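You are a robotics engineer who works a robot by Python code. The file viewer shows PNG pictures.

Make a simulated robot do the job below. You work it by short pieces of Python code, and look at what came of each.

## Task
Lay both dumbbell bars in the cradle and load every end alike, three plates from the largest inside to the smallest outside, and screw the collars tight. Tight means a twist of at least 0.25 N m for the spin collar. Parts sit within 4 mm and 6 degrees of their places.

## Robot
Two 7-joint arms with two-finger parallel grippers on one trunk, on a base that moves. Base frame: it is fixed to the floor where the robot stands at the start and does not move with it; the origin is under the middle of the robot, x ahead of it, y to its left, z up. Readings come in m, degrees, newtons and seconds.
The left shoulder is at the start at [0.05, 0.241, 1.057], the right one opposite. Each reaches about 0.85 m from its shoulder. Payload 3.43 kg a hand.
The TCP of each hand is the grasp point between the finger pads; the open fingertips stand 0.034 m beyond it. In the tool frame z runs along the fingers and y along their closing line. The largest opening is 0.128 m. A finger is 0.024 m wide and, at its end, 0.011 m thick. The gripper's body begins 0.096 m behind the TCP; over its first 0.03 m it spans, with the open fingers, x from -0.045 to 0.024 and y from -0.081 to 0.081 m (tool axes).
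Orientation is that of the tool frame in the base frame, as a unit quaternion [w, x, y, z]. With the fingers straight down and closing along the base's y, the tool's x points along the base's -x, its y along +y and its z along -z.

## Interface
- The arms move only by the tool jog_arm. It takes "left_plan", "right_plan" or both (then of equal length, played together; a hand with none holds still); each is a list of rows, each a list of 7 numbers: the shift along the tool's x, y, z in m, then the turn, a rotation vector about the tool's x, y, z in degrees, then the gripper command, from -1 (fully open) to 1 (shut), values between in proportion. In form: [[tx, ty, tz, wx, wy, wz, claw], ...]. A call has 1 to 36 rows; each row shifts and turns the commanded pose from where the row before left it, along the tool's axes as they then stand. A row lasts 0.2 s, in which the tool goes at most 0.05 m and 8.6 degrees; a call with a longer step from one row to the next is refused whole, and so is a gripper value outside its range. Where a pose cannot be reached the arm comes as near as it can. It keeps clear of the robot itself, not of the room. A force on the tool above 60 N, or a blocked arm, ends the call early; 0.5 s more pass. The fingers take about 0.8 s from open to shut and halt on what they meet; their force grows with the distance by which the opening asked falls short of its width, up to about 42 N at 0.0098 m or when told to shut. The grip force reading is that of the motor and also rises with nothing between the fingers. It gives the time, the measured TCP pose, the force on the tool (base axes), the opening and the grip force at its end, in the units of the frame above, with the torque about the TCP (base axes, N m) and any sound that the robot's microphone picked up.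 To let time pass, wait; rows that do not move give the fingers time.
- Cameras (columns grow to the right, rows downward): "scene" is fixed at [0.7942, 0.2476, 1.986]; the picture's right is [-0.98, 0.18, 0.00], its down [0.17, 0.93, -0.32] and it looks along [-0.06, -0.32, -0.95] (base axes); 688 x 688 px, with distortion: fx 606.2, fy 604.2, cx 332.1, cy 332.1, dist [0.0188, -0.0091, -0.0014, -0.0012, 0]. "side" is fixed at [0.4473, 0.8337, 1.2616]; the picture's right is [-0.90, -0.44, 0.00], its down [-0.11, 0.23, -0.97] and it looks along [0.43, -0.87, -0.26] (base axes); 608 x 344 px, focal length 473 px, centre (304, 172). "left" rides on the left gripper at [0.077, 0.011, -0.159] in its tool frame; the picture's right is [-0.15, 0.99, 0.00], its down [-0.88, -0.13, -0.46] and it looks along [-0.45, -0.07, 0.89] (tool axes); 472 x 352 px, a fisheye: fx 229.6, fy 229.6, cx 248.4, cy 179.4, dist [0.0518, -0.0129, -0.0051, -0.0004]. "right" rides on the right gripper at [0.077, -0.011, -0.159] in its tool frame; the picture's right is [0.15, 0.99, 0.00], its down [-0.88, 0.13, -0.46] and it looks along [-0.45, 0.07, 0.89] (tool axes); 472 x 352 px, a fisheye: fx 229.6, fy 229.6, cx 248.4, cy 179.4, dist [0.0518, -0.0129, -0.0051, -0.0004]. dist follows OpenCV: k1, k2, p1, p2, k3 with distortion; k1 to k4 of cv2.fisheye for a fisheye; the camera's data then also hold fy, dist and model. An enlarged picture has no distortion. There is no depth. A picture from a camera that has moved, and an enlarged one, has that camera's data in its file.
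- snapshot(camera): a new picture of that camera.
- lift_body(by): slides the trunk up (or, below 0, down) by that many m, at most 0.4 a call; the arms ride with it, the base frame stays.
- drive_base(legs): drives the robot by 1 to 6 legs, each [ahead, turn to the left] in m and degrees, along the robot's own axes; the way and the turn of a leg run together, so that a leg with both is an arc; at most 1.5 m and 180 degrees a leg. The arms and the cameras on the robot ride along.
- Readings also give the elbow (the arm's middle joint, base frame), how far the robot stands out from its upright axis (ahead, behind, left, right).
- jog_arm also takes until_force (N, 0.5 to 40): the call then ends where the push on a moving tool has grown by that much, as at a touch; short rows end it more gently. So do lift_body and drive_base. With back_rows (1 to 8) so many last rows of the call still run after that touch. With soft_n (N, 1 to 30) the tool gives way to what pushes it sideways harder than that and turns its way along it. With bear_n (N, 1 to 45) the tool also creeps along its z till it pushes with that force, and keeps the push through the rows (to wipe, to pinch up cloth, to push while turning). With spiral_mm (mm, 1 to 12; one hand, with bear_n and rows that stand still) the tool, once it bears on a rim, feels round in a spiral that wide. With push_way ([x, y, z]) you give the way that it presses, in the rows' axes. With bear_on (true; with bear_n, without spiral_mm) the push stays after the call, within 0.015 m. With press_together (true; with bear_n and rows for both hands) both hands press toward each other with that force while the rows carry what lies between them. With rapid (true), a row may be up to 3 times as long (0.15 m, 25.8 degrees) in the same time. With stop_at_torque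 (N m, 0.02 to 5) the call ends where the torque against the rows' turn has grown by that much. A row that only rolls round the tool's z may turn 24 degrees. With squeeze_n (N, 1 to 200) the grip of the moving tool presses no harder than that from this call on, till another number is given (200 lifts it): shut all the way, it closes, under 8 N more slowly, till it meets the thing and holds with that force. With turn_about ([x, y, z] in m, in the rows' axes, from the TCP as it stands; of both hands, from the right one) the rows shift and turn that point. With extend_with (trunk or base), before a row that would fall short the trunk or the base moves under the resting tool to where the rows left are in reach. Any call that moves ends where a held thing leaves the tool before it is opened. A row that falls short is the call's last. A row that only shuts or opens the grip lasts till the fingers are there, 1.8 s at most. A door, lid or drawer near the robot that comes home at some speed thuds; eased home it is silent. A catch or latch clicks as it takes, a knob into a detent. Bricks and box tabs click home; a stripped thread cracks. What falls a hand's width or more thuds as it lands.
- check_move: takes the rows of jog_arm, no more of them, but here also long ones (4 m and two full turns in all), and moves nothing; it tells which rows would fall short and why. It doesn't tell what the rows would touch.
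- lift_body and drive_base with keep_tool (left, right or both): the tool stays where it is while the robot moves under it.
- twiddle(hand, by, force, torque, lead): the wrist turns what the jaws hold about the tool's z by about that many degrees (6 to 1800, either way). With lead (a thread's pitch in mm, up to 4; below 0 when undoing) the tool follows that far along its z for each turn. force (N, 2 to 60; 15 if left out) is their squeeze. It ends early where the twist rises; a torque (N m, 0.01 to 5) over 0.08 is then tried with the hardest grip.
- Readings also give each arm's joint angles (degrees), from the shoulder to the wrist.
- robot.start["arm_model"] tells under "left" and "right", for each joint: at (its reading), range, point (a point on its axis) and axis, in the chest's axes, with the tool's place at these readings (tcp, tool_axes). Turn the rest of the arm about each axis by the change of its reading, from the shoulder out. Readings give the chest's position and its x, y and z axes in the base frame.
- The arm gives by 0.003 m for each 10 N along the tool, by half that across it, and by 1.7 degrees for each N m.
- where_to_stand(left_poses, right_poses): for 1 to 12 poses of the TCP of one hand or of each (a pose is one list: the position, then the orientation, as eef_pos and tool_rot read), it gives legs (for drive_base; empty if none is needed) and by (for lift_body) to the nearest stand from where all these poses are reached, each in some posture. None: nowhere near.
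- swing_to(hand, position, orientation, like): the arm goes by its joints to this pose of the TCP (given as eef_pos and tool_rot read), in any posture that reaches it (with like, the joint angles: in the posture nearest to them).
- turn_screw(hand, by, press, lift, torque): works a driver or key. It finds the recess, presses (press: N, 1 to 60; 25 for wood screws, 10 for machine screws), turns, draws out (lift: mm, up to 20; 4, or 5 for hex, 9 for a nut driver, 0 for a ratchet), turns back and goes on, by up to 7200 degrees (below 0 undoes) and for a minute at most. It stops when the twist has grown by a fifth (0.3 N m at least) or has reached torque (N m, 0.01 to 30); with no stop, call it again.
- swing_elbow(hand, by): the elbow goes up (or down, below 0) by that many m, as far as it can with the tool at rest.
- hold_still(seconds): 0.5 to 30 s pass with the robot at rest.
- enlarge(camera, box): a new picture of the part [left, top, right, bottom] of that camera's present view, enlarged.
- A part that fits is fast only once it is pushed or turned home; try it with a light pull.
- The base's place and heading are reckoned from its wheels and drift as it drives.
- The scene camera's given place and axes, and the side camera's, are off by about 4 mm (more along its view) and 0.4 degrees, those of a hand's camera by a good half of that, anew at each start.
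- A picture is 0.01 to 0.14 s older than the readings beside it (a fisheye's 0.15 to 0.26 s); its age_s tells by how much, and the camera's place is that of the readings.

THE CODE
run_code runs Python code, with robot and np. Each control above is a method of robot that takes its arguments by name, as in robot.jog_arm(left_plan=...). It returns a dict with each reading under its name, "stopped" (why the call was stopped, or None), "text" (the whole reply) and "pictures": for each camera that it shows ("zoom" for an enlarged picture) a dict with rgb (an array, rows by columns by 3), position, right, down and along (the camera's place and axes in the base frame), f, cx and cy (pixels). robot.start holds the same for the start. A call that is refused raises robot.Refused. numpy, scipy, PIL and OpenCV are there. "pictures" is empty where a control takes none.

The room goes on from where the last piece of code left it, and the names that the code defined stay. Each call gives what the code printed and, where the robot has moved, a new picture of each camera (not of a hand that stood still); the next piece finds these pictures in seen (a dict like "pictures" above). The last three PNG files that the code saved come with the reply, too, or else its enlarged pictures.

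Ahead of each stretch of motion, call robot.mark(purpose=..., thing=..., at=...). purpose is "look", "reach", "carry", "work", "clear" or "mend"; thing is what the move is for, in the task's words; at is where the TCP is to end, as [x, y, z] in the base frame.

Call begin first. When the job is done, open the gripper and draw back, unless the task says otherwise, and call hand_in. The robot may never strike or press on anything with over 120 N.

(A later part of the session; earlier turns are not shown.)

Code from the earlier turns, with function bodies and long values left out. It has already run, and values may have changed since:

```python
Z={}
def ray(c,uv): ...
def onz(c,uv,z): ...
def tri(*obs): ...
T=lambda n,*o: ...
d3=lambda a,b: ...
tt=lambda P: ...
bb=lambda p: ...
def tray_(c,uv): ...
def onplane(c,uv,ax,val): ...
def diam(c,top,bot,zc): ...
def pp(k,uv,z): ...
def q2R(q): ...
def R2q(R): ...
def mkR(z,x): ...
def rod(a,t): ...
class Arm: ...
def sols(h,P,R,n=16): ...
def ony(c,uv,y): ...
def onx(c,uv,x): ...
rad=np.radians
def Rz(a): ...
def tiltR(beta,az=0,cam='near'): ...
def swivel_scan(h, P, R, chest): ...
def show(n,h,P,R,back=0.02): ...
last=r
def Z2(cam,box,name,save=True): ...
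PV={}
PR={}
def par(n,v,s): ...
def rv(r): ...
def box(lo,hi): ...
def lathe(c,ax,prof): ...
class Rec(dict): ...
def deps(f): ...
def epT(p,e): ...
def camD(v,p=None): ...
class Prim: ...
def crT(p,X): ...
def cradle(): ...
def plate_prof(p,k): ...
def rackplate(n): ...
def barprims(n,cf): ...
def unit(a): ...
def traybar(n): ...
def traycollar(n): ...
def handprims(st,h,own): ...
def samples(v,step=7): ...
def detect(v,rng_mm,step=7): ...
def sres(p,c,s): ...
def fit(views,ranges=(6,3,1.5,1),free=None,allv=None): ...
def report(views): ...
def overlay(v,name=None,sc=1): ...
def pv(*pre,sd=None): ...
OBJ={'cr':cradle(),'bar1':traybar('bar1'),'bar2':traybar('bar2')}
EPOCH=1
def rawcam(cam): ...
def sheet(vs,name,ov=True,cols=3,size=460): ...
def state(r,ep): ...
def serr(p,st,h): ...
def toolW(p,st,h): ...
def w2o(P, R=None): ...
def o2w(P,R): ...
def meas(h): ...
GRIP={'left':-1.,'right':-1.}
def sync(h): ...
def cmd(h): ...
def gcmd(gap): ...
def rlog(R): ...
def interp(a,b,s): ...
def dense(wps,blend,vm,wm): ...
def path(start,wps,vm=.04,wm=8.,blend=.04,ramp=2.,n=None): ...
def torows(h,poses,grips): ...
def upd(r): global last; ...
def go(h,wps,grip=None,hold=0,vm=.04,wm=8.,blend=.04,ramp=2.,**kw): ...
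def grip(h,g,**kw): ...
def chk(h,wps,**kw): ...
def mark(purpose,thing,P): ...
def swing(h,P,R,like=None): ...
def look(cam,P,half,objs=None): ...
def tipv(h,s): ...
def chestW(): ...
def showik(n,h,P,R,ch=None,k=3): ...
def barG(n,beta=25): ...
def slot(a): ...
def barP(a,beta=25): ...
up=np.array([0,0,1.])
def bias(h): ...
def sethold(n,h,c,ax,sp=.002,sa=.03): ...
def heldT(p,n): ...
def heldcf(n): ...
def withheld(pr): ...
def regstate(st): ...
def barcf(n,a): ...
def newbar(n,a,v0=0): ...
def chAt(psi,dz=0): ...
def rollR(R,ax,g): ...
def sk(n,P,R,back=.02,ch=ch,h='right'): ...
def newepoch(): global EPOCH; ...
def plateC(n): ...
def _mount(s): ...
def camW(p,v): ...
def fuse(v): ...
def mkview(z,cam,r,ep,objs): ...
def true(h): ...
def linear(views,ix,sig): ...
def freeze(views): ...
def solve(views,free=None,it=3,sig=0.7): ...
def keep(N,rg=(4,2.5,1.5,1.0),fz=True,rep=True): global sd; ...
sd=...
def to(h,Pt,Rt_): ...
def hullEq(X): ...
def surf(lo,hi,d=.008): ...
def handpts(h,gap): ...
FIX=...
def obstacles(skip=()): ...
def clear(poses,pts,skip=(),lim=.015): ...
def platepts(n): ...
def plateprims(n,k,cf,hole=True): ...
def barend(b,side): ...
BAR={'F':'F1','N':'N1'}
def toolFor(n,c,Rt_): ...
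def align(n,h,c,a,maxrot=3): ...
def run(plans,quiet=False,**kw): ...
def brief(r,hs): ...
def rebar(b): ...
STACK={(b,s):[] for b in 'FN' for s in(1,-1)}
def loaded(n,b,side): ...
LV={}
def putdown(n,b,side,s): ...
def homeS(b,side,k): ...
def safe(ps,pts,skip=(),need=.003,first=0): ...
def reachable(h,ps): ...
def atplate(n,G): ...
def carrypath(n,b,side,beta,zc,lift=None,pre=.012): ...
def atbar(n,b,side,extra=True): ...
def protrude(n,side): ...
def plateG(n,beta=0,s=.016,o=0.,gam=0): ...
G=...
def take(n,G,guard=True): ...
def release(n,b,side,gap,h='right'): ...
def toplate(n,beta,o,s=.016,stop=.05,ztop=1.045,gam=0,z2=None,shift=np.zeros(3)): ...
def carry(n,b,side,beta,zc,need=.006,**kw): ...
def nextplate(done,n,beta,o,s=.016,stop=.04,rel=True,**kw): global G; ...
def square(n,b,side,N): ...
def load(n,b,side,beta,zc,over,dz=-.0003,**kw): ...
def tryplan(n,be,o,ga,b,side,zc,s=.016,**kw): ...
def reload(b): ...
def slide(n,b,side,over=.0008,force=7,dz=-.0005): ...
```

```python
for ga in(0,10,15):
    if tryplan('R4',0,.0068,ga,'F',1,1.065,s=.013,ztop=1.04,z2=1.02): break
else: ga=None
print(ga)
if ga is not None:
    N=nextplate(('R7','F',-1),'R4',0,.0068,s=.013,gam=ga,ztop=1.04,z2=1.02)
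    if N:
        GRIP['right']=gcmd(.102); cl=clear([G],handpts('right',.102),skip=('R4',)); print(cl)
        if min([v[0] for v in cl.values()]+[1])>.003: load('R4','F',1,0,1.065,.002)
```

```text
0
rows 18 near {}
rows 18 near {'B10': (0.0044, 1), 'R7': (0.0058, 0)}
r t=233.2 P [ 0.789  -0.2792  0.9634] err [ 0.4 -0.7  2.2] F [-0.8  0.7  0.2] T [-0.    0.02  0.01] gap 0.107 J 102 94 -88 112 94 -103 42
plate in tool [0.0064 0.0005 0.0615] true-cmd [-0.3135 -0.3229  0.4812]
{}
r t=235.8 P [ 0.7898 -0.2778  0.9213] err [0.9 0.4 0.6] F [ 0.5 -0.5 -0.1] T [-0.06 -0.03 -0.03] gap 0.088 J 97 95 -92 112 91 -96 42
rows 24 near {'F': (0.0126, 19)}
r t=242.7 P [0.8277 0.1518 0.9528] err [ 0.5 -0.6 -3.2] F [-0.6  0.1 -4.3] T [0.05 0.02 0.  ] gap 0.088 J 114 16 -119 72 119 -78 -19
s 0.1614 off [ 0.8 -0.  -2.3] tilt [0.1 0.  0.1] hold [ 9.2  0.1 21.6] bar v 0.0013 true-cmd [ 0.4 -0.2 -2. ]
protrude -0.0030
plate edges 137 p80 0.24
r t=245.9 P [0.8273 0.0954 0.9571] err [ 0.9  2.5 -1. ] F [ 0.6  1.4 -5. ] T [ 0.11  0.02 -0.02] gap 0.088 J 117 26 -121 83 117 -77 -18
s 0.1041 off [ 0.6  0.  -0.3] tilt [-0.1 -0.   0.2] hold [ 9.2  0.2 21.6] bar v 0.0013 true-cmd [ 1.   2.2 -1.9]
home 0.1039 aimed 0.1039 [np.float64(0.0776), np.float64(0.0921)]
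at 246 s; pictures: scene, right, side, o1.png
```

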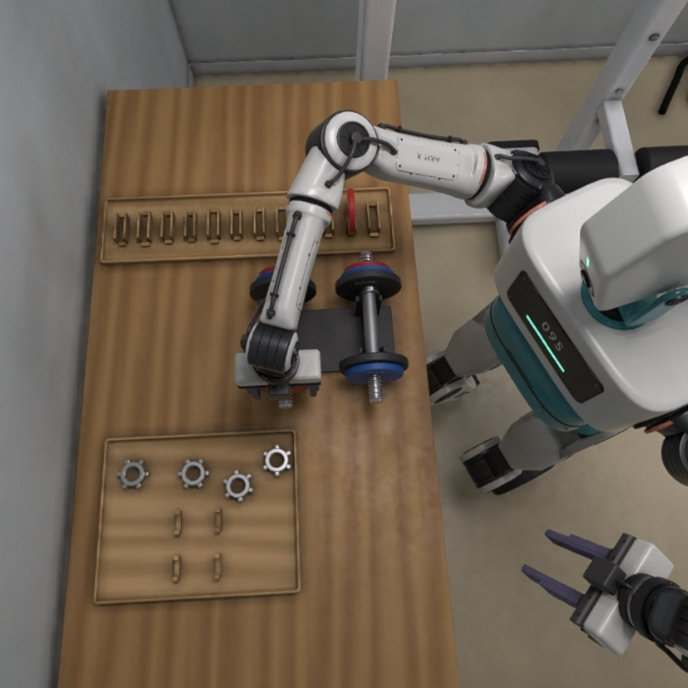

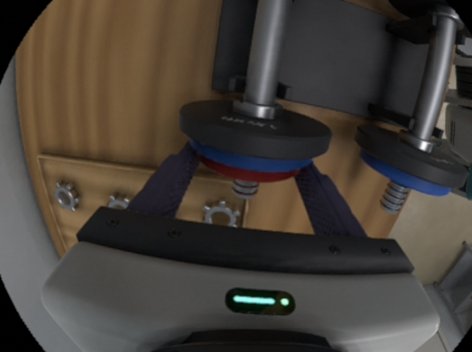

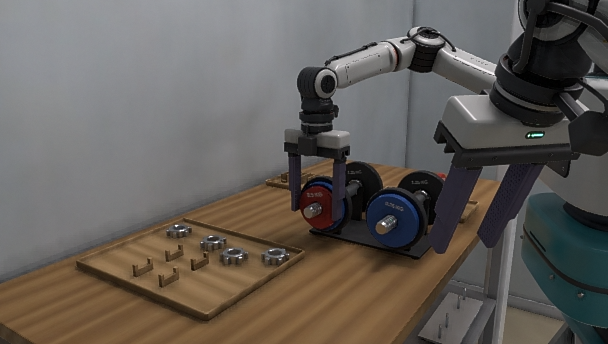

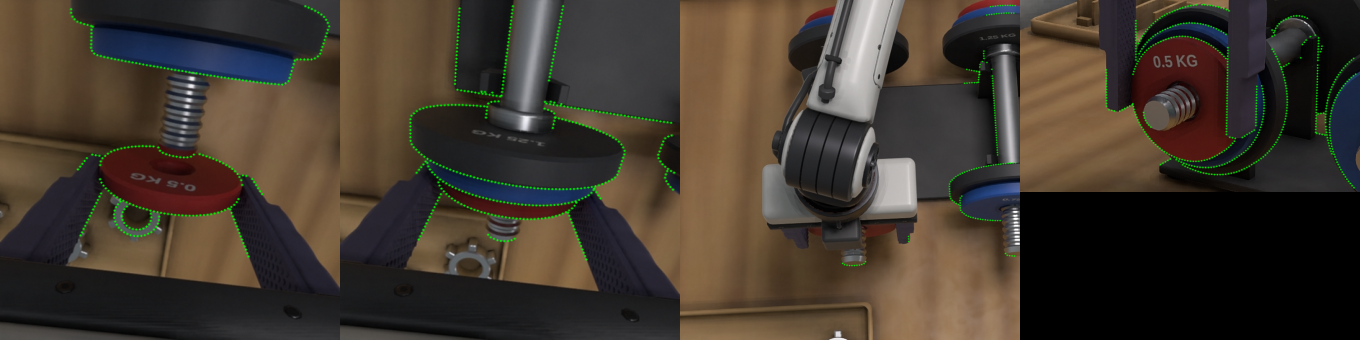

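```python
for ga in(15,20,25):
    if tryplan('R2',0,.006,ga,'N',1,1.062,s=.012,ztop=1.065,z2=1.05): break
else: ga=None
print(ga)
if ga is not None:
    N=nextplate(('R4','F',1),'R2',0,.006,s=.012,gam=ga,ztop=1.065,z2=1.05)
    if N:
        print(clear([G],handpts('right',.1),skip=('R2',))); sheet(N,'o1',cols=4,size=340)
```

```text
15
rows 20 near {}
rows 20 near {'B6': (0.0053, 0), 'R4': (0.0068, 0)}
r t=252.1 P [ 0.6944 -0.2946  0.9596] err [ 0.6  0.1 -0.5] F [0.7 0.2 0.1] T [-0.02 -0.    0.  ] gap 0.1083 J 96 118 -82 124 108 -95 33
plate in tool [0.0066 0.0008 0.0615] true-cmd [ 0.7032 -0.5027 -0.5911]
{'rack': (0.0068, 0)}
at 252 s; pictures: scene, right, side, o1.png
```

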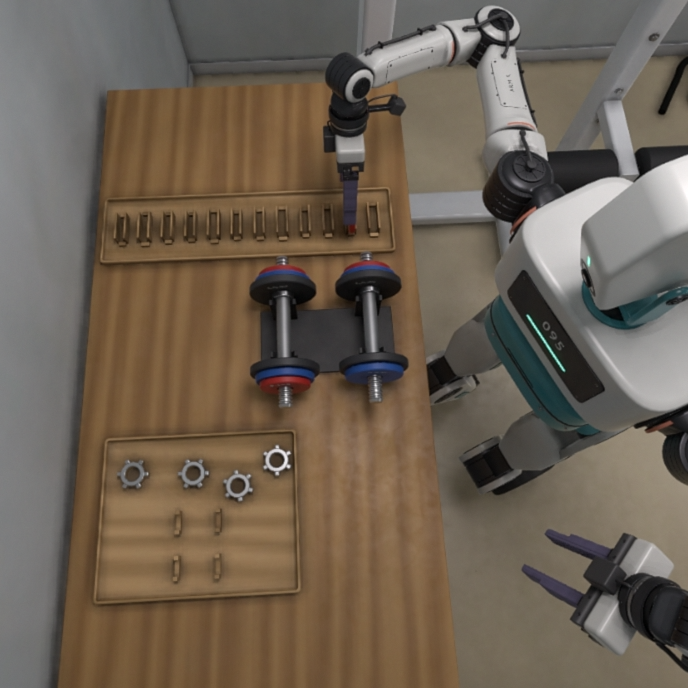

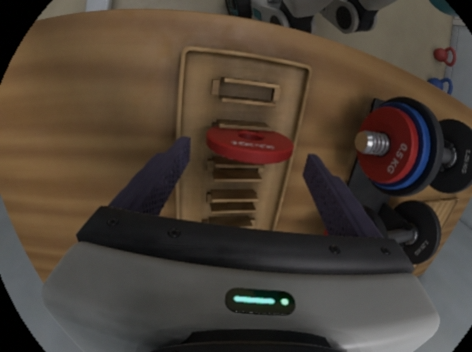

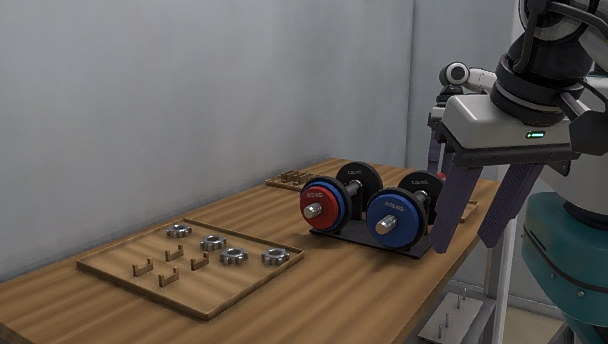

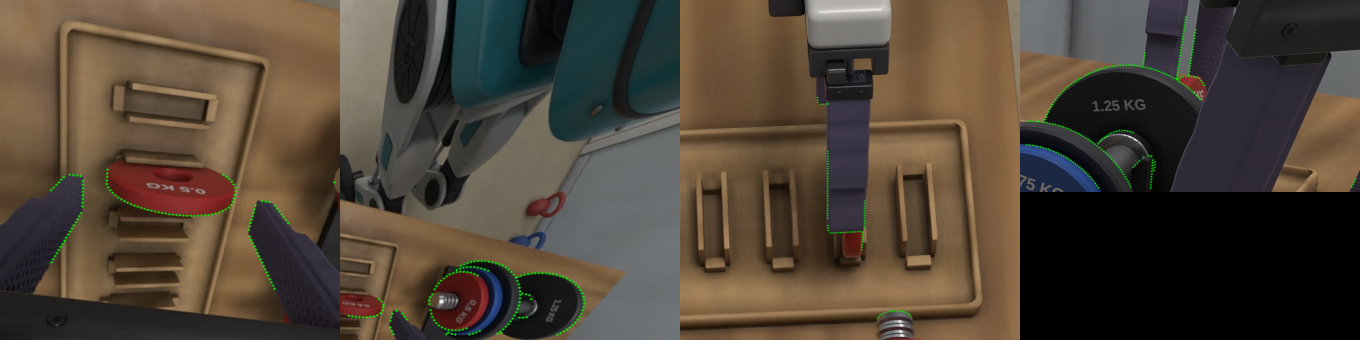

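```python
GRIP['right']=gcmd(.1)
load('R2','N',1,0,1.062,.0018)
```

```text
r t=254.3 P [ 0.6952 -0.2851  0.9221] err [ 2.  -1.2  0. ] F [-0.5 -0.3 -0.3] T [-0.02 -0.    0.  ] gap 0.0894 J 94 118 -89 126 104 -87 33
rows 24 near {'N': (0.0125, 19)}
r t=259.6 P [0.6663 0.1495 0.9571] err [-1.3 -0.3 -0.5] F [ 1.3  0.8 -4.9] T [ 0.02  0.01 -0.03] gap 0.0894 J 100 21 -90 104 100 -91 17
s 0.1628 off [-0.2  0.  -1. ] tilt [-0.  0. -0.] hold [ 7.   0.1 22.5] bar v -0.0003 true-cmd [-0.1 -0.2 -1.2]
protrude -0.0009
plate edges 154 p80 0.29
r t=263.0 P [0.668  0.0905 0.9575] err [ 0.4  1.3 -0.8] F [-1.2  6.7 -5. ] T [ 0.06  0.01 -0.02] gap 0.0894 J 100 32 -89 115 100 -92 17
s 0.1041 off [ 0.8 -0.  -0.7] tilt [-0.4  0.   0. ] hold [ 7.   0.  22.5] bar v -0.0002 true-cmd [ 0.7  1.7 -1.7]
home 0.1039 aimed 0.1039 [np.float64(0.0776), np.float64(0.092)]
at 263 s; pictures: scene, right, side, o1.png
```

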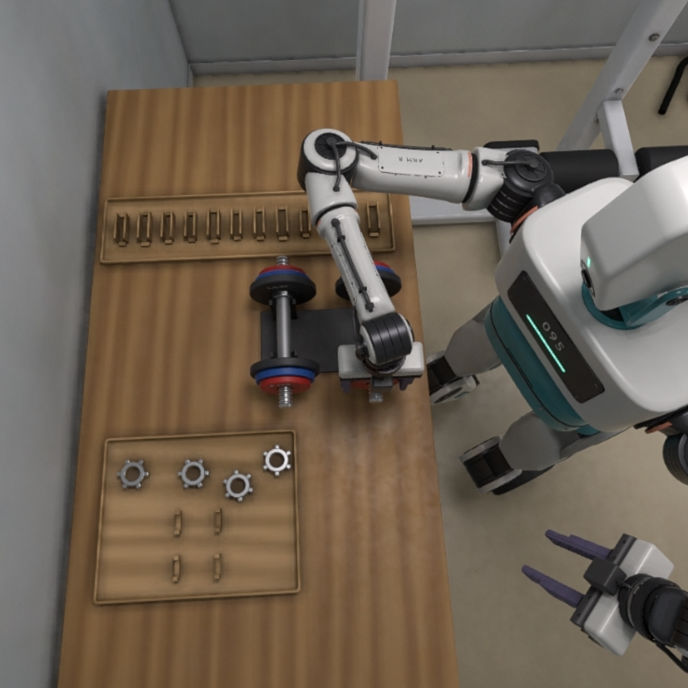

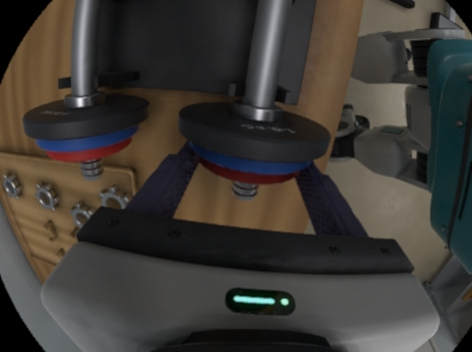

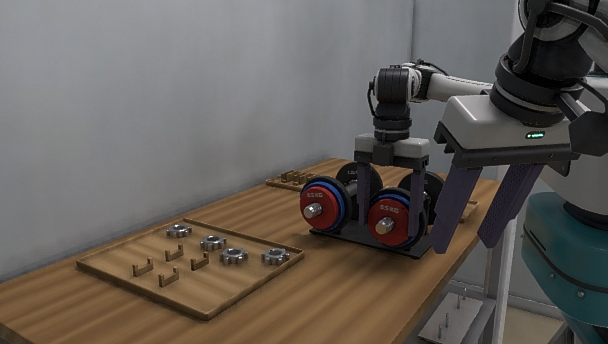

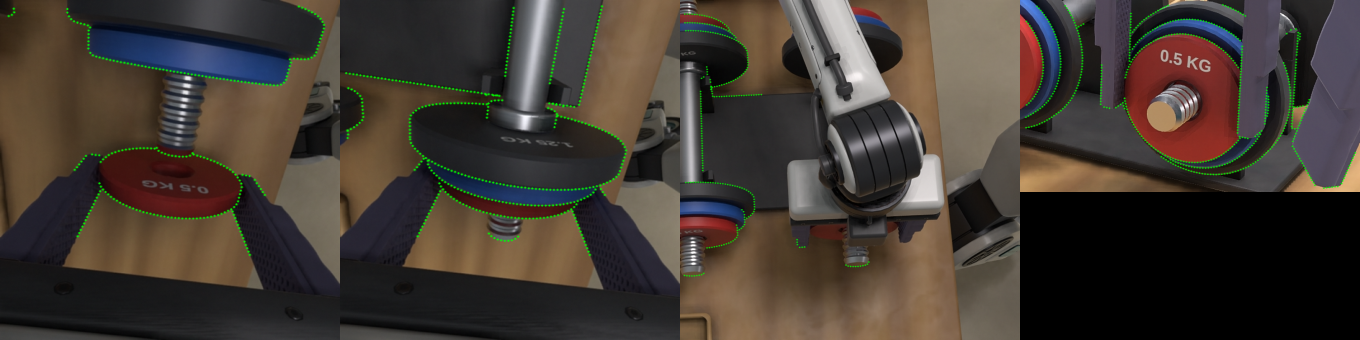

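```python
src8=r'''
def frame(ax,ref):
    ax=unit(ax); e1=unit(np.array(ref,float)-ax*(np.array(ref,float)@ax)); return np.stack([e1,np.cross(ax,e1),ax],1)
def collarprims(n,Tf,faces=(1,-1),lugs=True):
    """Tf(p)->(centre,R) with R[:,2] the axis and R[:,0] a lug"""
    def X(p,A): c,R=Tf(p); return A@R.T+c
    z=np.array([0,0,1.]); o=np.zeros(3)
    L=[Prim(n+'r',lambda p:X(p,lathe(o,z,[(-p['c_h']/2,p['c_ro']),(-p['c_h']/2+.001,p['c_R']),(p['c_h']/2-.001,p['c_R']),(p['c_h']/2,p['c_ro'])])),n,w=.6)]
    for k in range(6):
        Q=rod(z,k*np.pi/3); L.append(Prim(n+'l',lambda p,Q=Q:X(p,box([.019,-p['c_w'],-p['c_lh']],[p['c_L'],p['c_w'],p['c_lh']])@Q.T),n,w=.6,use=lugs))
    for s in faces:
        for k in('c_ro','c_ri'):
            L.append(Prim(n+'f',lambda p,s=s,k=k:X(p,lathe([0,0,s*(p['c_h']/2+.0001)],z,[(0,p[k])])),n+'f',flat=True))
    return L
def trayT(n): return lambda p:(np.array([p[n+'_u'],p[n+'_v'],p['c_z']-p['c_h']/2]),rod(np.array([0,0,1.]),p[n+'_ph']))
def colpose(C,a,r,al,m=.002):
    a=unit(a); r=unit(r); b=rad(al); z=np.cos(b)*a-np.sin(b)*r; x=np.sin(b)*a+np.cos(b)*r
    tip=np.array(C)+a*(PV['c_h']/2-m-.012*np.sin(b))-r*.004*al/25
    return tip-.034*z,np.stack([x,np.cross(z,x),z],1)
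'''
open('col.py','w').write(src8); exec(src8)
for n,v_,s in(('c_h',.018,.001),('c_R',.021,.001),('c_w',.0035,.001),('c_lh',.007,.001),('c_L',.028,.001)): par(n,v_,s)
for n,uv,k in(('c4',(552,190),'t3'),('c3',(398,452),'t3'),('c2',(135,348),'t3'),('c1',(179,169),'tray')):
    d=onplane(Z[k],uv,2,.872)[:2]-onplane(Z[k],{'c4':(551,270),'c3':(319,424),'c2':(54,350),'c1':(134,168)}[n],2,.8735)[:2]; ph=(np.arctan2(d[1],d[0])+np.pi/6)%(np.pi/3)-np.pi/6
    par(n+'_ph',ph,.1); OBJ[n]=collarprims(n,trayT(n),faces=(1,))
N=[look('scene',[.88,.23,.87],.09),look('scene',[1.05,.23,.87],.09),look('side',[.88,.23,.865],.09),look('side',[1.05,.22,.865],.09)]
keep(N,rg=(2,1.5,1)); pv('c_','c1','c2','c3','c4',sd=sd); print([round(np.degrees(PV[n+'_ph']),1) for n in('c1','c2','c3','c4')]); sheet(N,'o1',cols=2,size=500)
```

```text
0 scene 351 med 0.31 mm | 1 scene 331 med 0.27 mm | 2 side 263 med 0.30 mm | 3 side 240 med 0.27 mm | 
c_z 0.8727(0.2); c_ro 0.0205(0.0); c_ri 0.0134(0.0); c4_u 0.8495(0.7); c4_v 0.2089(0.8); c3_u 0.9194(0.7); c3_v 0.2506(0.9); c2_u 0.9994(0.7); c2_v 0.2248(0.9); c1_u 1.1072(0.7); c1_v 0.2206(1.1); c_h 0.0176(0.1); c_R 0.0205(0.2); c_w 0.0033(0.0); c_lh 0.0079(0.1); c_L 0.0273(0.1); c4_ph 0.4997(4.2); c3_ph -0.3731(3.9); c2_ph -0.0206(3.6); c1_ph -0.0459(4.2)
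[np.float64(-2.6), np.float64(-1.2), np.float64(-21.4), np.float64(28.6)]
at 263 s; pictures: o1.png
```

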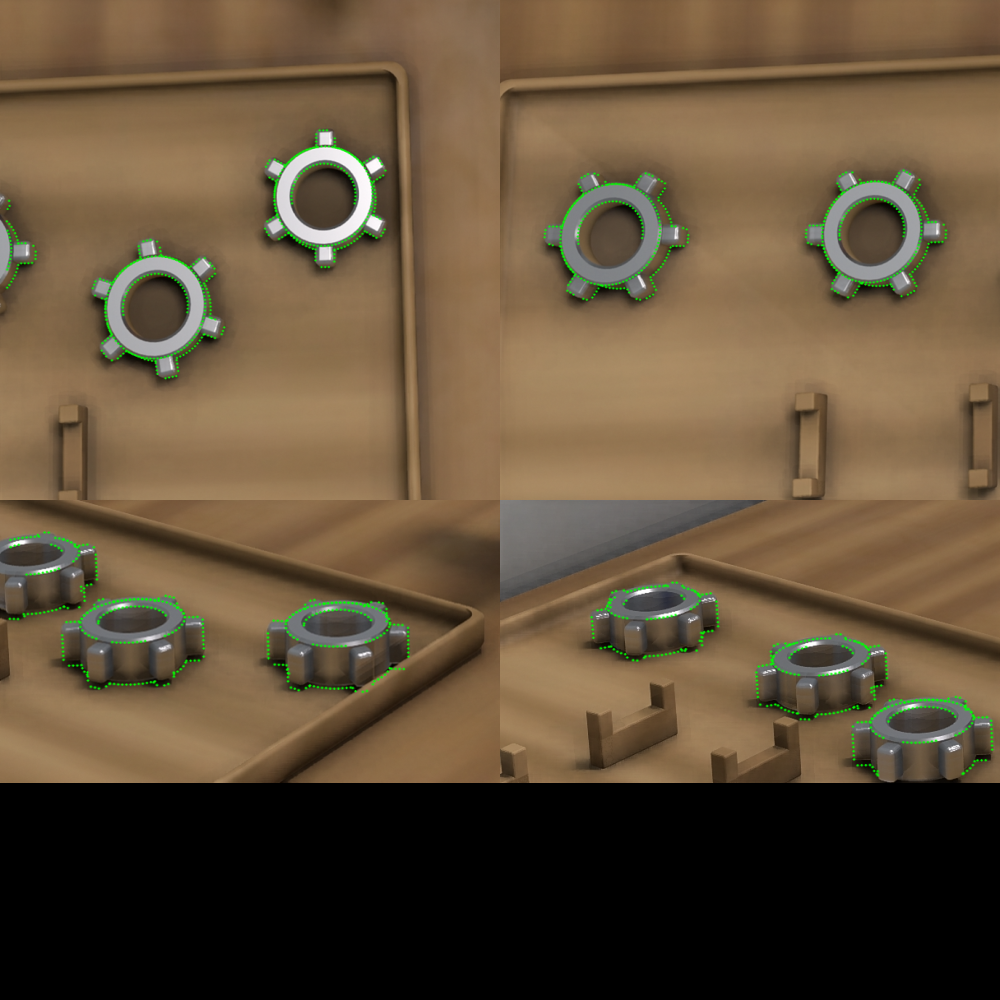

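```python
def obstacles(skip=()):
    O={k:[hullEq(X) for X in v] for k,v in FIX.items() if k not in skip}
    for k,pr in OBJ.items():
        if k not in skip: O[k]=[hullEq(q.f(PV)) for q in pr if not q.flat]
    return O
def colG(n,az,al):
    return colpose(trayT(n)(PV)[0],[0,0,-1],Rz(az)@np.array([-1.,0,0]),al,m=.0025)
def endpose(b,side,s,al,phi=0,m=.0025):
    c,a=barend(b,side); return colpose(c+a*s,-a,rod(-a,rad(phi))@unit(up-a*(up@a)),al,m)
h='right'; G=colG('c4',np.degrees(PV['c4_ph'])-30,25); z=G[1][:,2]
P,R=cmd(h); c,a=barend('N',1); P1=P+a*.004-up*.002
ps=[(P1,R)]+path((P1,R),[(P1+up*.085,R),(G[0]-z*.13,G[1]),(G[0]-z*.04,G[1])],blend=[.035,.04],ramp=2.5)
E=endpose('F',-1,.1615,25)
p2=path(G,[(G[0]+up*.175,G[1]),(E[0]+up*.12,E[1]),E],blend=[.05,.04])
cone=[endpose('F',-1,.15,25,f) for f in(0,-20,-40,-60,-30,0,30,60)]
ok=safe(ps,handpts(h,.105),skip=('c4','R2'),need=-.001) and safe(p2+cone,handpts(h,.064),skip=('c4',),need=.001) and reachable(h,ps[::2]+[G]+p2[1::2]+cone)
if ok:
    mark('clear','small plate',P+up*.085); release('R2','N',1,.105)
    mark('reach','collar',G[0]); k=len(ps); r=run({h:(ps+[ps[-1]]*2,[GRIP[h]]*(k//2)+[gcmd(.066)]*(k-k//2+2))})
    C=trayT('c4')(PV)[0]; N=[look(h,C,.05),look(h,C,.13),look('side',C+up*.02,.09),look('scene',C,.1)]; keep(N,rg=(3,2,1)); sheet(N,'o1',cols=4,size=340)
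    P,R=true(h); G=colG('c4',np.degrees(PV['c4_ph'])-30,25); print(R.T@(G[0]-P),(P-cmd(h)[0])*1e3); pv('c_')
```

```text
rows 19 near {'K1': (0.0141, 0), 'B3': (0.0033, 1), 'F': (0.0126, 18)}
rows 32 near {'tray': (0.005, 0), 'div': (0.0052, 27)}
r t=268.4 P [0.8231 0.2095 0.9268] err [ 0.9 -0.  -3. ] F [ 0.6 -0.  -0.5] T [ 0.01  0.02 -0.01] gap 0.0666 J 102 10 -104 82 79 -83 98
0 right 314 med 0.28 mm | 1 right 123 med 0.29 mm | 2 side 277 med 0.17 mm | 3 scene 326 med 0.27 mm | 
[-0.0007  0.0007  0.0373] [ 0.516  -0.5654 -2.6435]
c_z 0.8727; c_ro 0.0205; c_ri 0.0134; c_h 0.0175; c_R 0.0205; c_w 0.0033; c_lh 0.0078; c_L 0.0274
at 268 s; pictures: scene, right, side, o1.png
```

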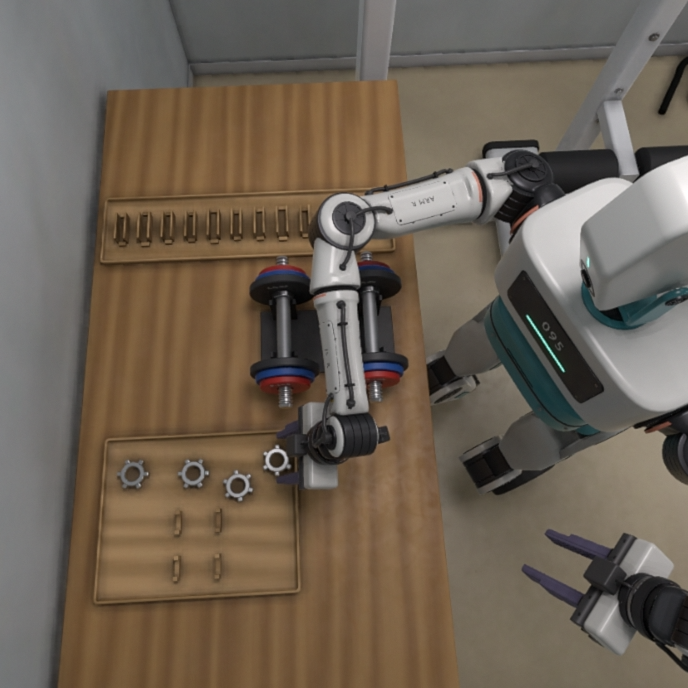

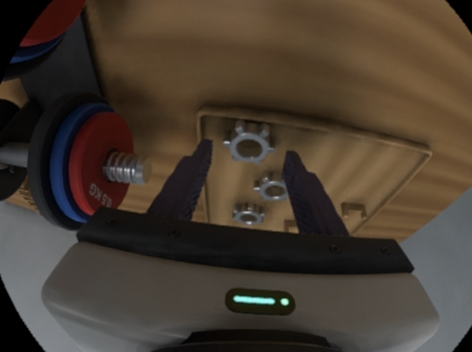

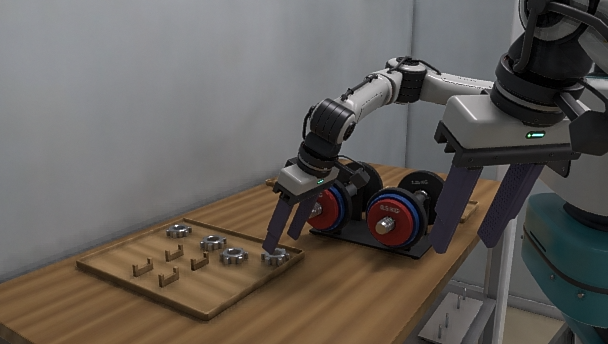

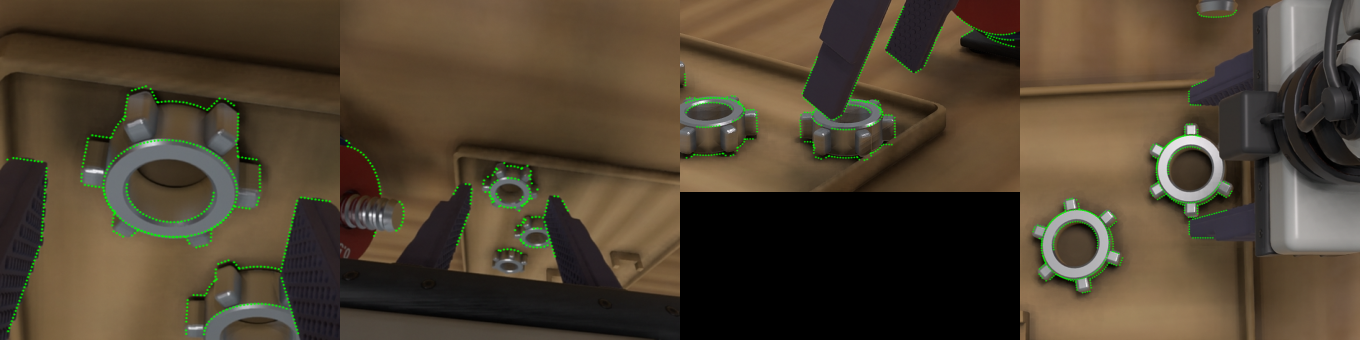

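```python
src9=r'''
CH={}
def holdcol(n,h,C,Rc,sp=.0012,sa=.02):
    P,R=true(h); CH[n]=(h,R.T@Rc); c=R.T@(C-P)
    for i in range(3): par(n+'_h%d'%i,c[i],sp); par(n+'_k%d'%i,0,sa)
def colT(p,n): return np.array([p[n+'_h%d'%i] for i in range(3)]),rv([p[n+'_k%d'%i] for i in range(3)])@CH[n][1]
def heldcolT(n):
    h=CH[n][0]; st=state(last,EPOCH); regstate(st)
    def f(p):
        t,R=toolW(p,st,h); c,Q=colT(p,n); return t+R@c,R@Q
    return f
def colpts(n):
    c,Q=colT(PV,n); return lathe([0,0,0],[0,0,1],[(s*.009,r) for s in(-1,1) for r in(.028,.02,.0135)])[::2]@Q.T+c
def colstat(n,b,side,Tf=None):
    c,a=barend(b,side); pc,Q=(Tf or heldcolT(n))(PV); pa=Q[:,2]*np.sign(Q[:,2]@a); d=pc-c; s=d@a
    print('collar s %.4f off'%s,((d-a*s)*1e3).round(1),'tilt',np.degrees(np.cross(pa,a)).round(1),'bar v %.4f'%PV[BAR[b]+'_v']); return s
def atcol(n,b,side,rg=(4,2.5,1.5,1)):
    h=CH[n][0]; Tf=heldcolT(n); ob=withheld(collarprims(n,Tf,faces=(1,))); c_=Tf(PV)[0]; c,a=barend(b,side)
    N=[look(h,c_,.045,ob),look(h,c_-a*.05,.14,ob),look('scene',c_-a*.04,.1,ob),look('side',c_,.1,ob)]
    keep(N,rg=rg,rep=False); colstat(n,b,side); print('hold',(colT(PV,n)[0]*1e3).round(1),'true-cmd',((true(h)[0]-cmd(h)[0])*1e3).round(1)); return N
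def takecol(n,h,G):
    T_=to(h,*G); d=(T_[0]-cmd(h)[0])@G[1][:,2]
    r=go(h,[(T_[0]-G[1][:,2]*d*.7,T_[1]),T_],vm=.012,ramp=1.5,blend=.005,quiet=True,until_force=4)
    if r['stopped']: brief(r,[h]); return False
    r=grip(h,1.)
    if not .046<r[h+'_finger_gap']<.057: print('odd gap'); return False
    C,Rc=trayT(n)(PV); holdcol('h'+n,h,C,Rc); PV['h'+n+'_h1']=0; PR['h'+n+'_h1']=(0,.0005); del OBJ[n]; return True
def coltool(n,b,side,s,phi=0):
    """tool pose that puts the held collar on the bar's axis at s, the hand rolled by phi from upright"""
    c,a=barend(b,side); cc,Q=colT(PV,n); ax=Q[:,2]; ax=ax*np.sign(ax[2]); rt=unit(np.array([1.,0,0])-ax*ax[0])
    A=np.stack([ax,rt,np.cross(ax,rt)],1); r=rod(-a,rad(phi))@unit(up-a*(up@a)); B=np.stack([-a,r,np.cross(-a,r)],1); R=B@A.T
    return c+a*s-R@cc,R
'''
open('col2.py','w').write(src9); exec(src9)
if takecol('c4','right',G):
    E=coltool('hc4','F',-1,PV['bar_l']+.009+.007); P,R=cmd('right')
    ps=path((P,R),[(P+up*.18,R),(E[0]+up*.125,E[1]),E],vm=.035,blend=[.05,.04],ramp=2.5)
    if safe(ps,np.r_[colpts('hc4'),handpts('right',.055)],first=3,need=.005) and reachable('right',ps):
        mark('carry','collar',coltool('hc4','F',-1,.15)[0]); r=run({'right':(ps+[ps[-1]]*2,None)}); N=atcol('hc4','F',-1); sheet(N,'o1',cols=2,size=500)
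```

```text
r t=271.6 P [0.8405 0.2085 0.8934] err [ 1.8 -1.2 -2.8] F [ 0.3 -0.4 -0.2] T [-0.    0.01 -0.01] gap 0.0553 J 98 10 -106 79 76 -80 97
rows 25 near {'F': (0.007, 19)}
r t=277.1 P [ 0.8279 -0.2099  0.9452] err [ 0.8 -1.   1.2] F [ 0.7  0.2 -1.9] T [-0.06 -0.01 -0.02] gap 0.0553 J 82 97 -98 86 160 -72 80
collar s 0.1613 off [ 1.  -0.  -1.3] tilt [-1.5  0.   0.2] bar v 0.0012
hold [ 3.1  0.2 30.8] true-cmd [ 0.7 -0.1  0.3]
at 277 s; pictures: scene, right, side, o1.png
```

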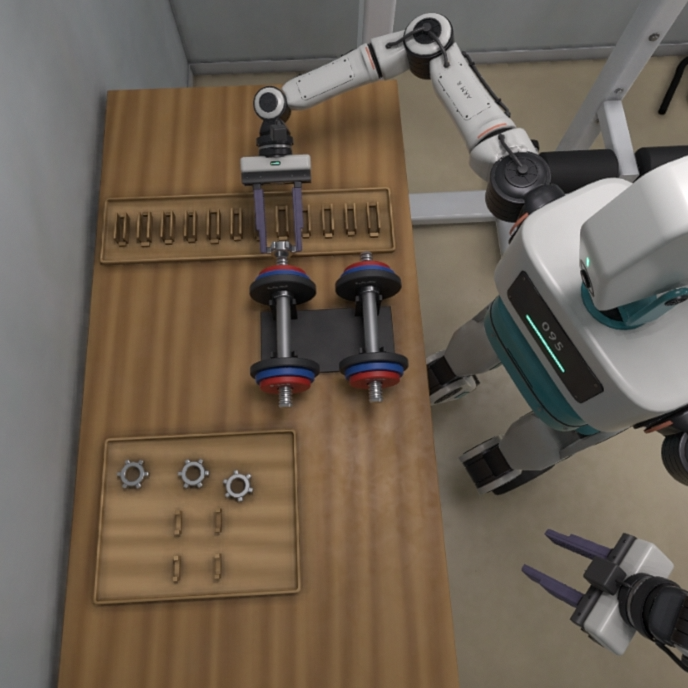

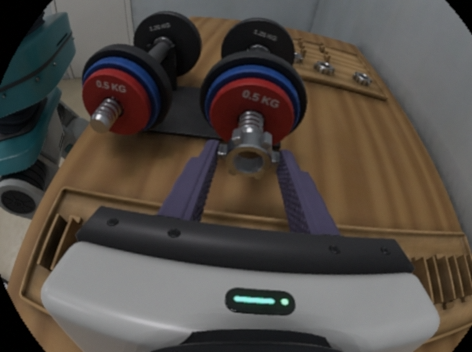

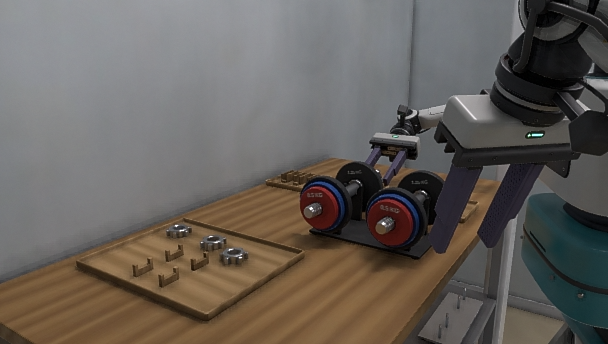

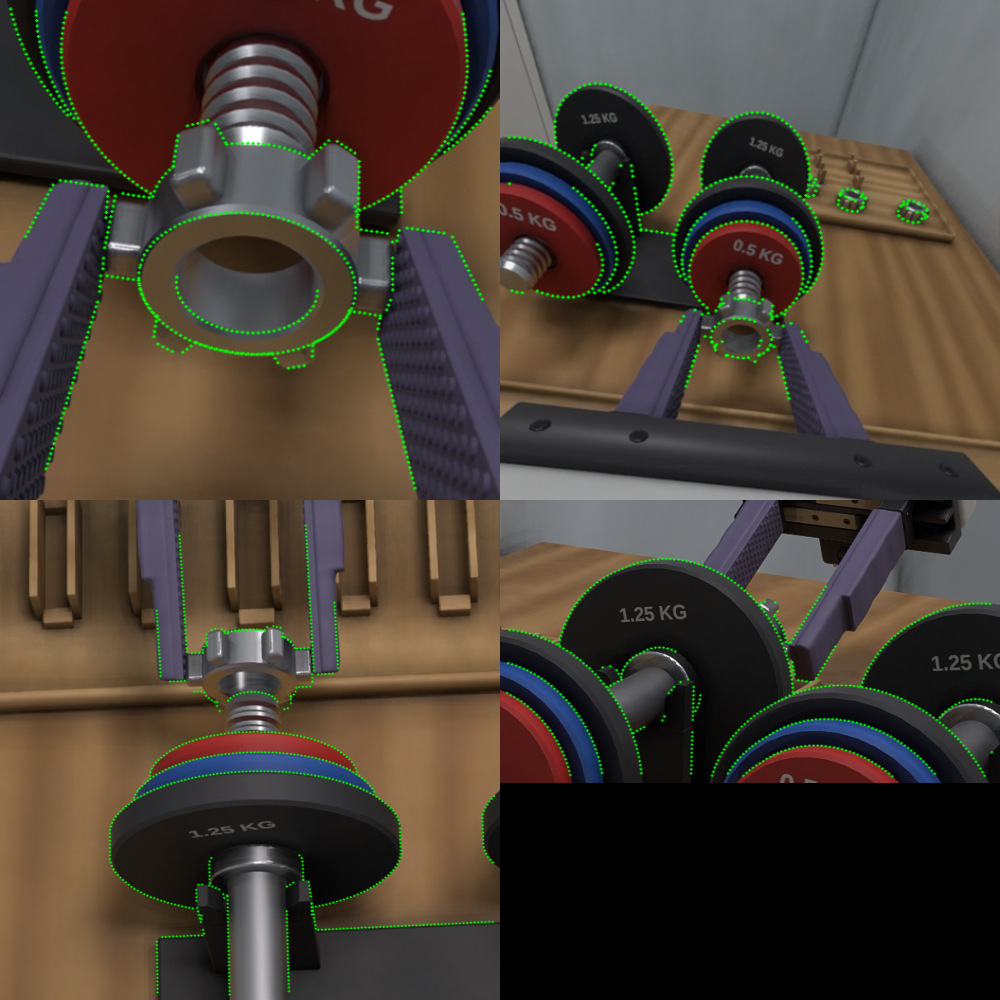

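```python
def conep(n,b,side,s0,s1,f0,f1,step=8.):
    k=int(np.ceil(abs(f1-f0)/step)); return [coltool(n,b,side,s0+(s1-s0)*i/k,f0+(f1-f0)*i/k) for i in range(1,k+1)]
pts=handpts('right',.064)
for s in(.153,.12):
    for f in(-70,-60,-50,50,60,70): print(s,f,clear([coltool('hc4','F',-1,s,f)],pts,skip=('R7',)))
for lo,hi in((-60,60),(-50,70),(-70,50)):
    ps=conep('hc4','F',-1,.16,.15,0,lo,15)+conep('hc4','F',-1,.15,.14,lo,hi,12)+conep('hc4','F',-1,.14,.12,hi,lo,15)+conep('hc4','F',-1,.12,.12,lo,hi,12)
    print(lo,hi,len(ps),reachable('right',ps))
for f in(-60,-30,0,30,60): showik(str(f),'right',*coltool('hc4','F',-1,.14,f),k=3)
```

```text
0.153 -70 {'div': (-0.0007, 0)}
0.153 -60 {'div': (0.009, 0)}
0.153 -50 {}
0.153 50 {}
0.153 60 {'div': (0.0063, 0)}
0.153 70 {'div': (-0.0035, 0)}
0.12 -70 {'div': (-0.0008, 0), 'B10': (0.0144, 0)}
0.12 -60 {'div': (0.0089, 0), 'B10': (0.0144, 0)}
0.12 -50 {'B10': (0.0144, 0)}
0.12 50 {'B10': (0.0139, 0)}
0.12 60 {'div': (0.0063, 0), 'B10': (0.0138, 0)}
0.12 70 {'div': (-0.0035, 0), 'B10': (0.0138, 0)}
-60 60 32 True
-50 70 32 True
-70 50 33 True
-60 right dist 0.389
     m 35 [-21.  35.  47. 109. 111. -74.  56.] [ 0.44 -0.38  0.9 ]
     m 35 [ -25.   38.   46.  109.  -66.   71. -126.] [ 0.44 -0.4   0.91]
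     m 32 [   0.  115.  -56.  109. -131.  -56.  -34.] [ 0.56 -0.44  1.25]
-30 right dist 0.412
     m 40 [-26.  53.  42. 103. -61.  75. -97.] [ 0.48 -0.44  0.97]
     m 40 [  69.  106.  -91.  103.  -12.   50. -132.] [ 0.5  -0.48  1.15]
     m 37 [-22.  51.  42. 103. 116. -78.  85.] [ 0.48 -0.43  0.95]
0 right dist 0.460
     m 48 [  42.   97.  -62.   90.  -16.   67. -100.] [ 0.55 -0.46  1.15]
     m 35 [-22.  70.  29.  90. -48.  80. -78.] [ 0.54 -0.46  1.03]
     m 31 [-15.  65.  28.  90. 127. -84. 105.] [ 0.54 -0.44  1.01]
30 right dist 0.514
     m 28 [ 52.  84. -65.  73. -23.  87. -70.] [ 0.6  -0.44  1.11]
     m 22 [-44. 107.   7.  73.   3.  84. -88.] [ 0.63 -0.41  1.18]
     m 20 [ 11.  71.  -4.  73. 138. -95. 123.] [ 0.59 -0.43  1.04]
60 right dist 0.562
     m 12 [  77.   73. -103.   54.   -8.  103.  -54.] [ 0.65 -0.4   1.1 ]
     m 8 [  42.   69.  -44.   54.  151. -107.  139.] [ 0.64 -0.4   1.05]
at 277 s; pictures: scene, side
```

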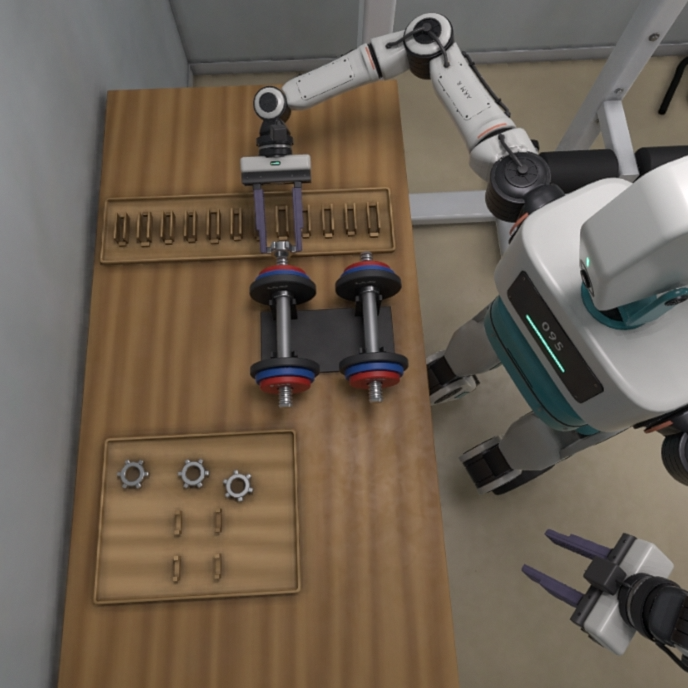

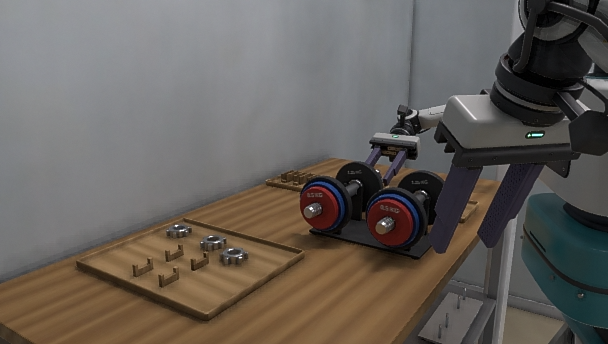

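```python
def ramped(n,rp=1.5):
    t=(np.arange(n*20)+.5)/20; v=np.minimum(1,np.minimum(t,n-t)/rp); s=np.cumsum(v)[19::20]; return s/s[-1]
def cone(fn,s0,s1,f0,f1,step=8.2,rp=1.5):
    n=int(np.ceil(abs(f1-f0)/step+rp)); return [fn(s0+(s1-s0)*x,f0+(f1-f0)*x) for x in ramped(n,rp)]
h='right'; mark('work','collar',coltool('hc4','F',-1,.15,-60)[0])
ps=cone(lambda s,f:coltool('hc4','F',-1,s,f),.160,.158,0,-60)
r=run({h:(ps+[ps[-1]]*2,None)}); print('elbow',o2w(r['right_elbow'],np.eye(3))[0])
N=atcol('hc4','F',-1); sheet(N,'o1',cols=4,size=340)
```

```text
r t=279.4 P [ 0.8186 -0.2052  0.9403] err [ 1.5  0.2 -0.5] F [-0.4 -0.3 -2.2] T [-0.06  0.01  0.01] gap 0.0553 J 116 119 -127 106 154 -49 26
elbow [ 0.4355 -0.4788  1.0593]
collar s 0.1577 off [ 0.6 -0.  -0.9] tilt [ 0.6 -0.  -0.4] bar v 0.0013
hold [ 3.1  0.1 30.7] true-cmd [ 0.7  0.4 -0.6]
at 279 s; pictures: scene, right, side, o1.png
```

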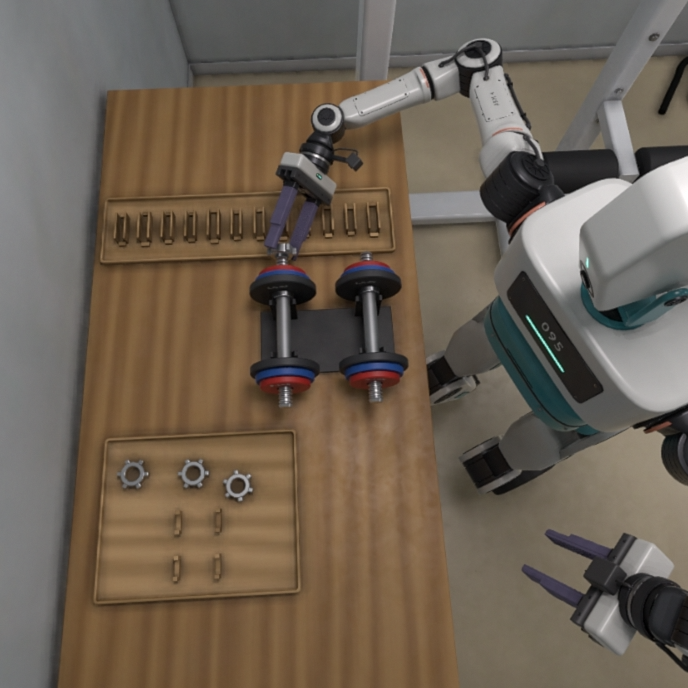

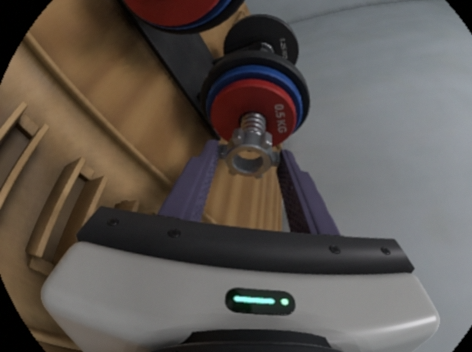

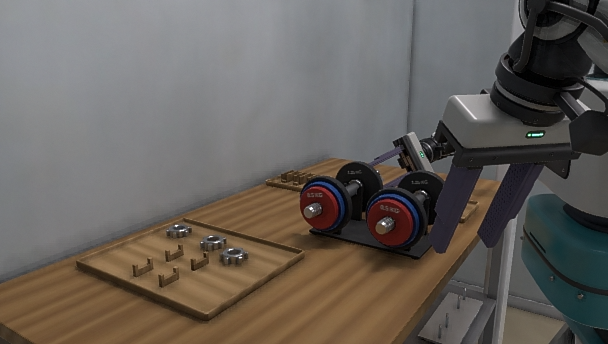

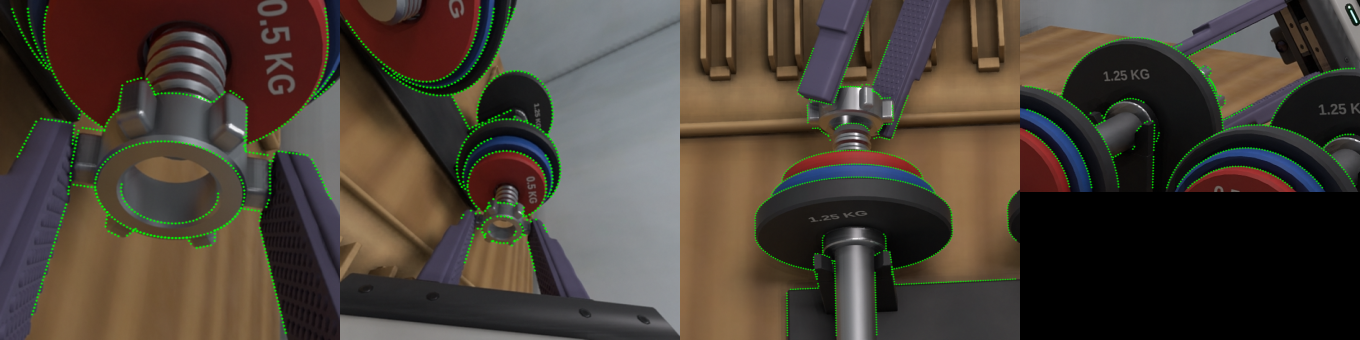

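```python
c,a=barend('F',-1); B=cmd(h)[0]-true(h)[0]; B=B-a*(B@a)
fn=lambda s,f:(coltool('hc4','F',-1,s,f)[0]+B,coltool('hc4','F',-1,s,f)[1])
r=go(h,[fn(.156,-60),fn(.121,-60)],vm=.002,ramp=1,blend=.001,until_force=4,hold=2)
N=atcol('hc4','F',-1); sheet(N,'o1',cols=4,size=340)
```

```text
r t=281.8 P [ 0.817  -0.1941  0.9401] err [ 0.7 -0.  -1.3] F [ 1.8 -0.5 -0.6] T [-0.01  0.03 -0.04] gap 0.0553 J 116 120 -128 108 153 -46 26
   >> stopped in row 10 (right hand): the force on the tool changed by as much as was asked; the commanded pose now lies on the row's line, as far along as the tool got
collar s 0.1473 off [ 0.5 -0.  -0.5] tilt [0.5 0.  0.2] bar v 0.0012
hold [ 3.2  0.1 30.6] true-cmd [ 1.2 -0.1 -1. ]
at 282 s; pictures: scene, right, side, o1.png
```

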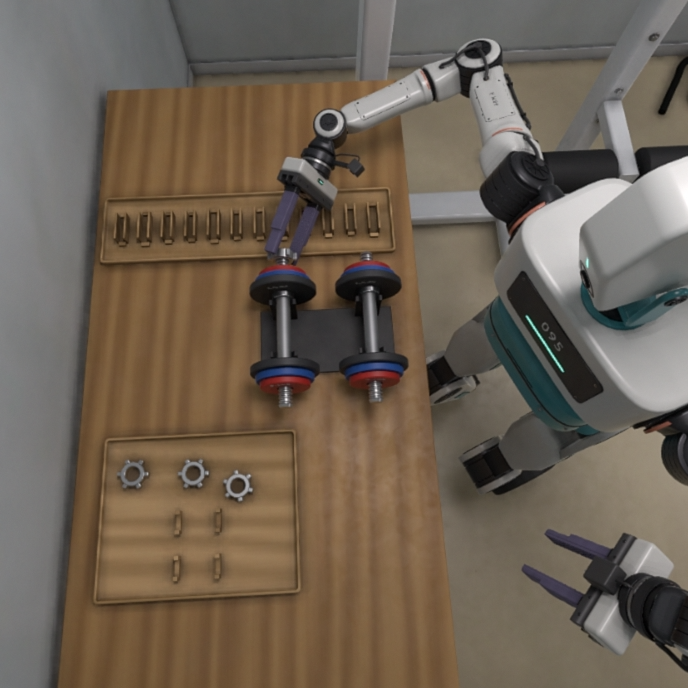

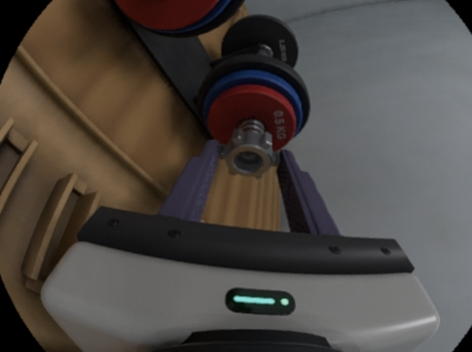

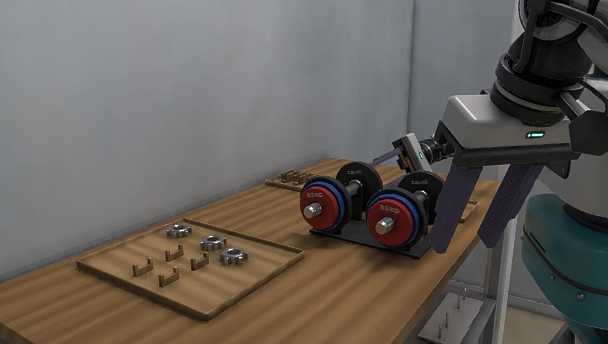

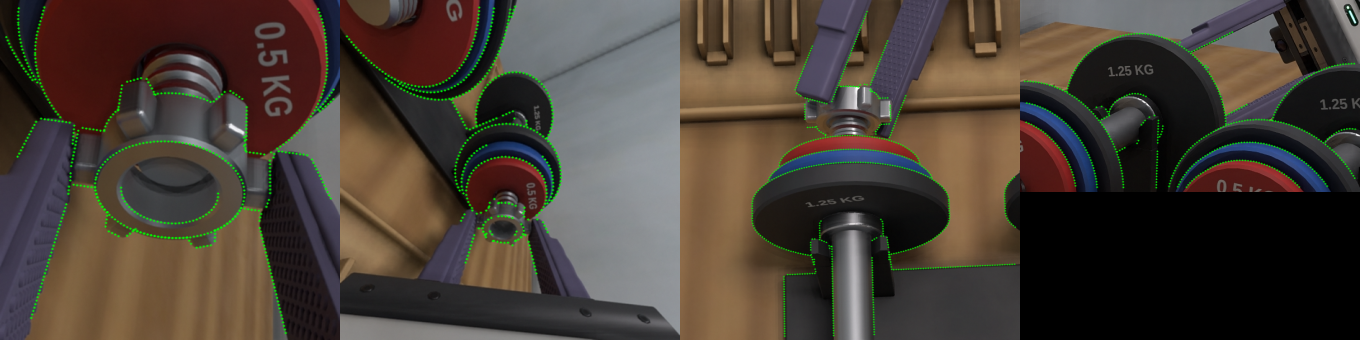

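```python
P,R=cmd(h)
r=go(h,[(P-a*.0025+[.0003,0,.0002],R)],vm=.001,ramp=1,hold=3)
N=atcol('hc4','F',-1,rg=(2.5,1.5,1)); sheet(N,'o1',cols=4,size=340)
```

```text
r t=283.3 P [ 0.8169 -0.1941  0.9402] err [ 0.4 -2.5 -1.4] F [ 1.2 -6.1 -1.4] T [0.02 0.01 0.01] gap 0.0553 J 116 119 -128 108 153 -46 26
collar s 0.1473 off [ 0.5 -0.  -0.5] tilt [0.5 0.  0.2] bar v 0.0012
hold [ 3.2  0.1 30.6] true-cmd [ 0.8 -2.6 -1.2]
at 283 s; pictures: scene, side, o1.png
```

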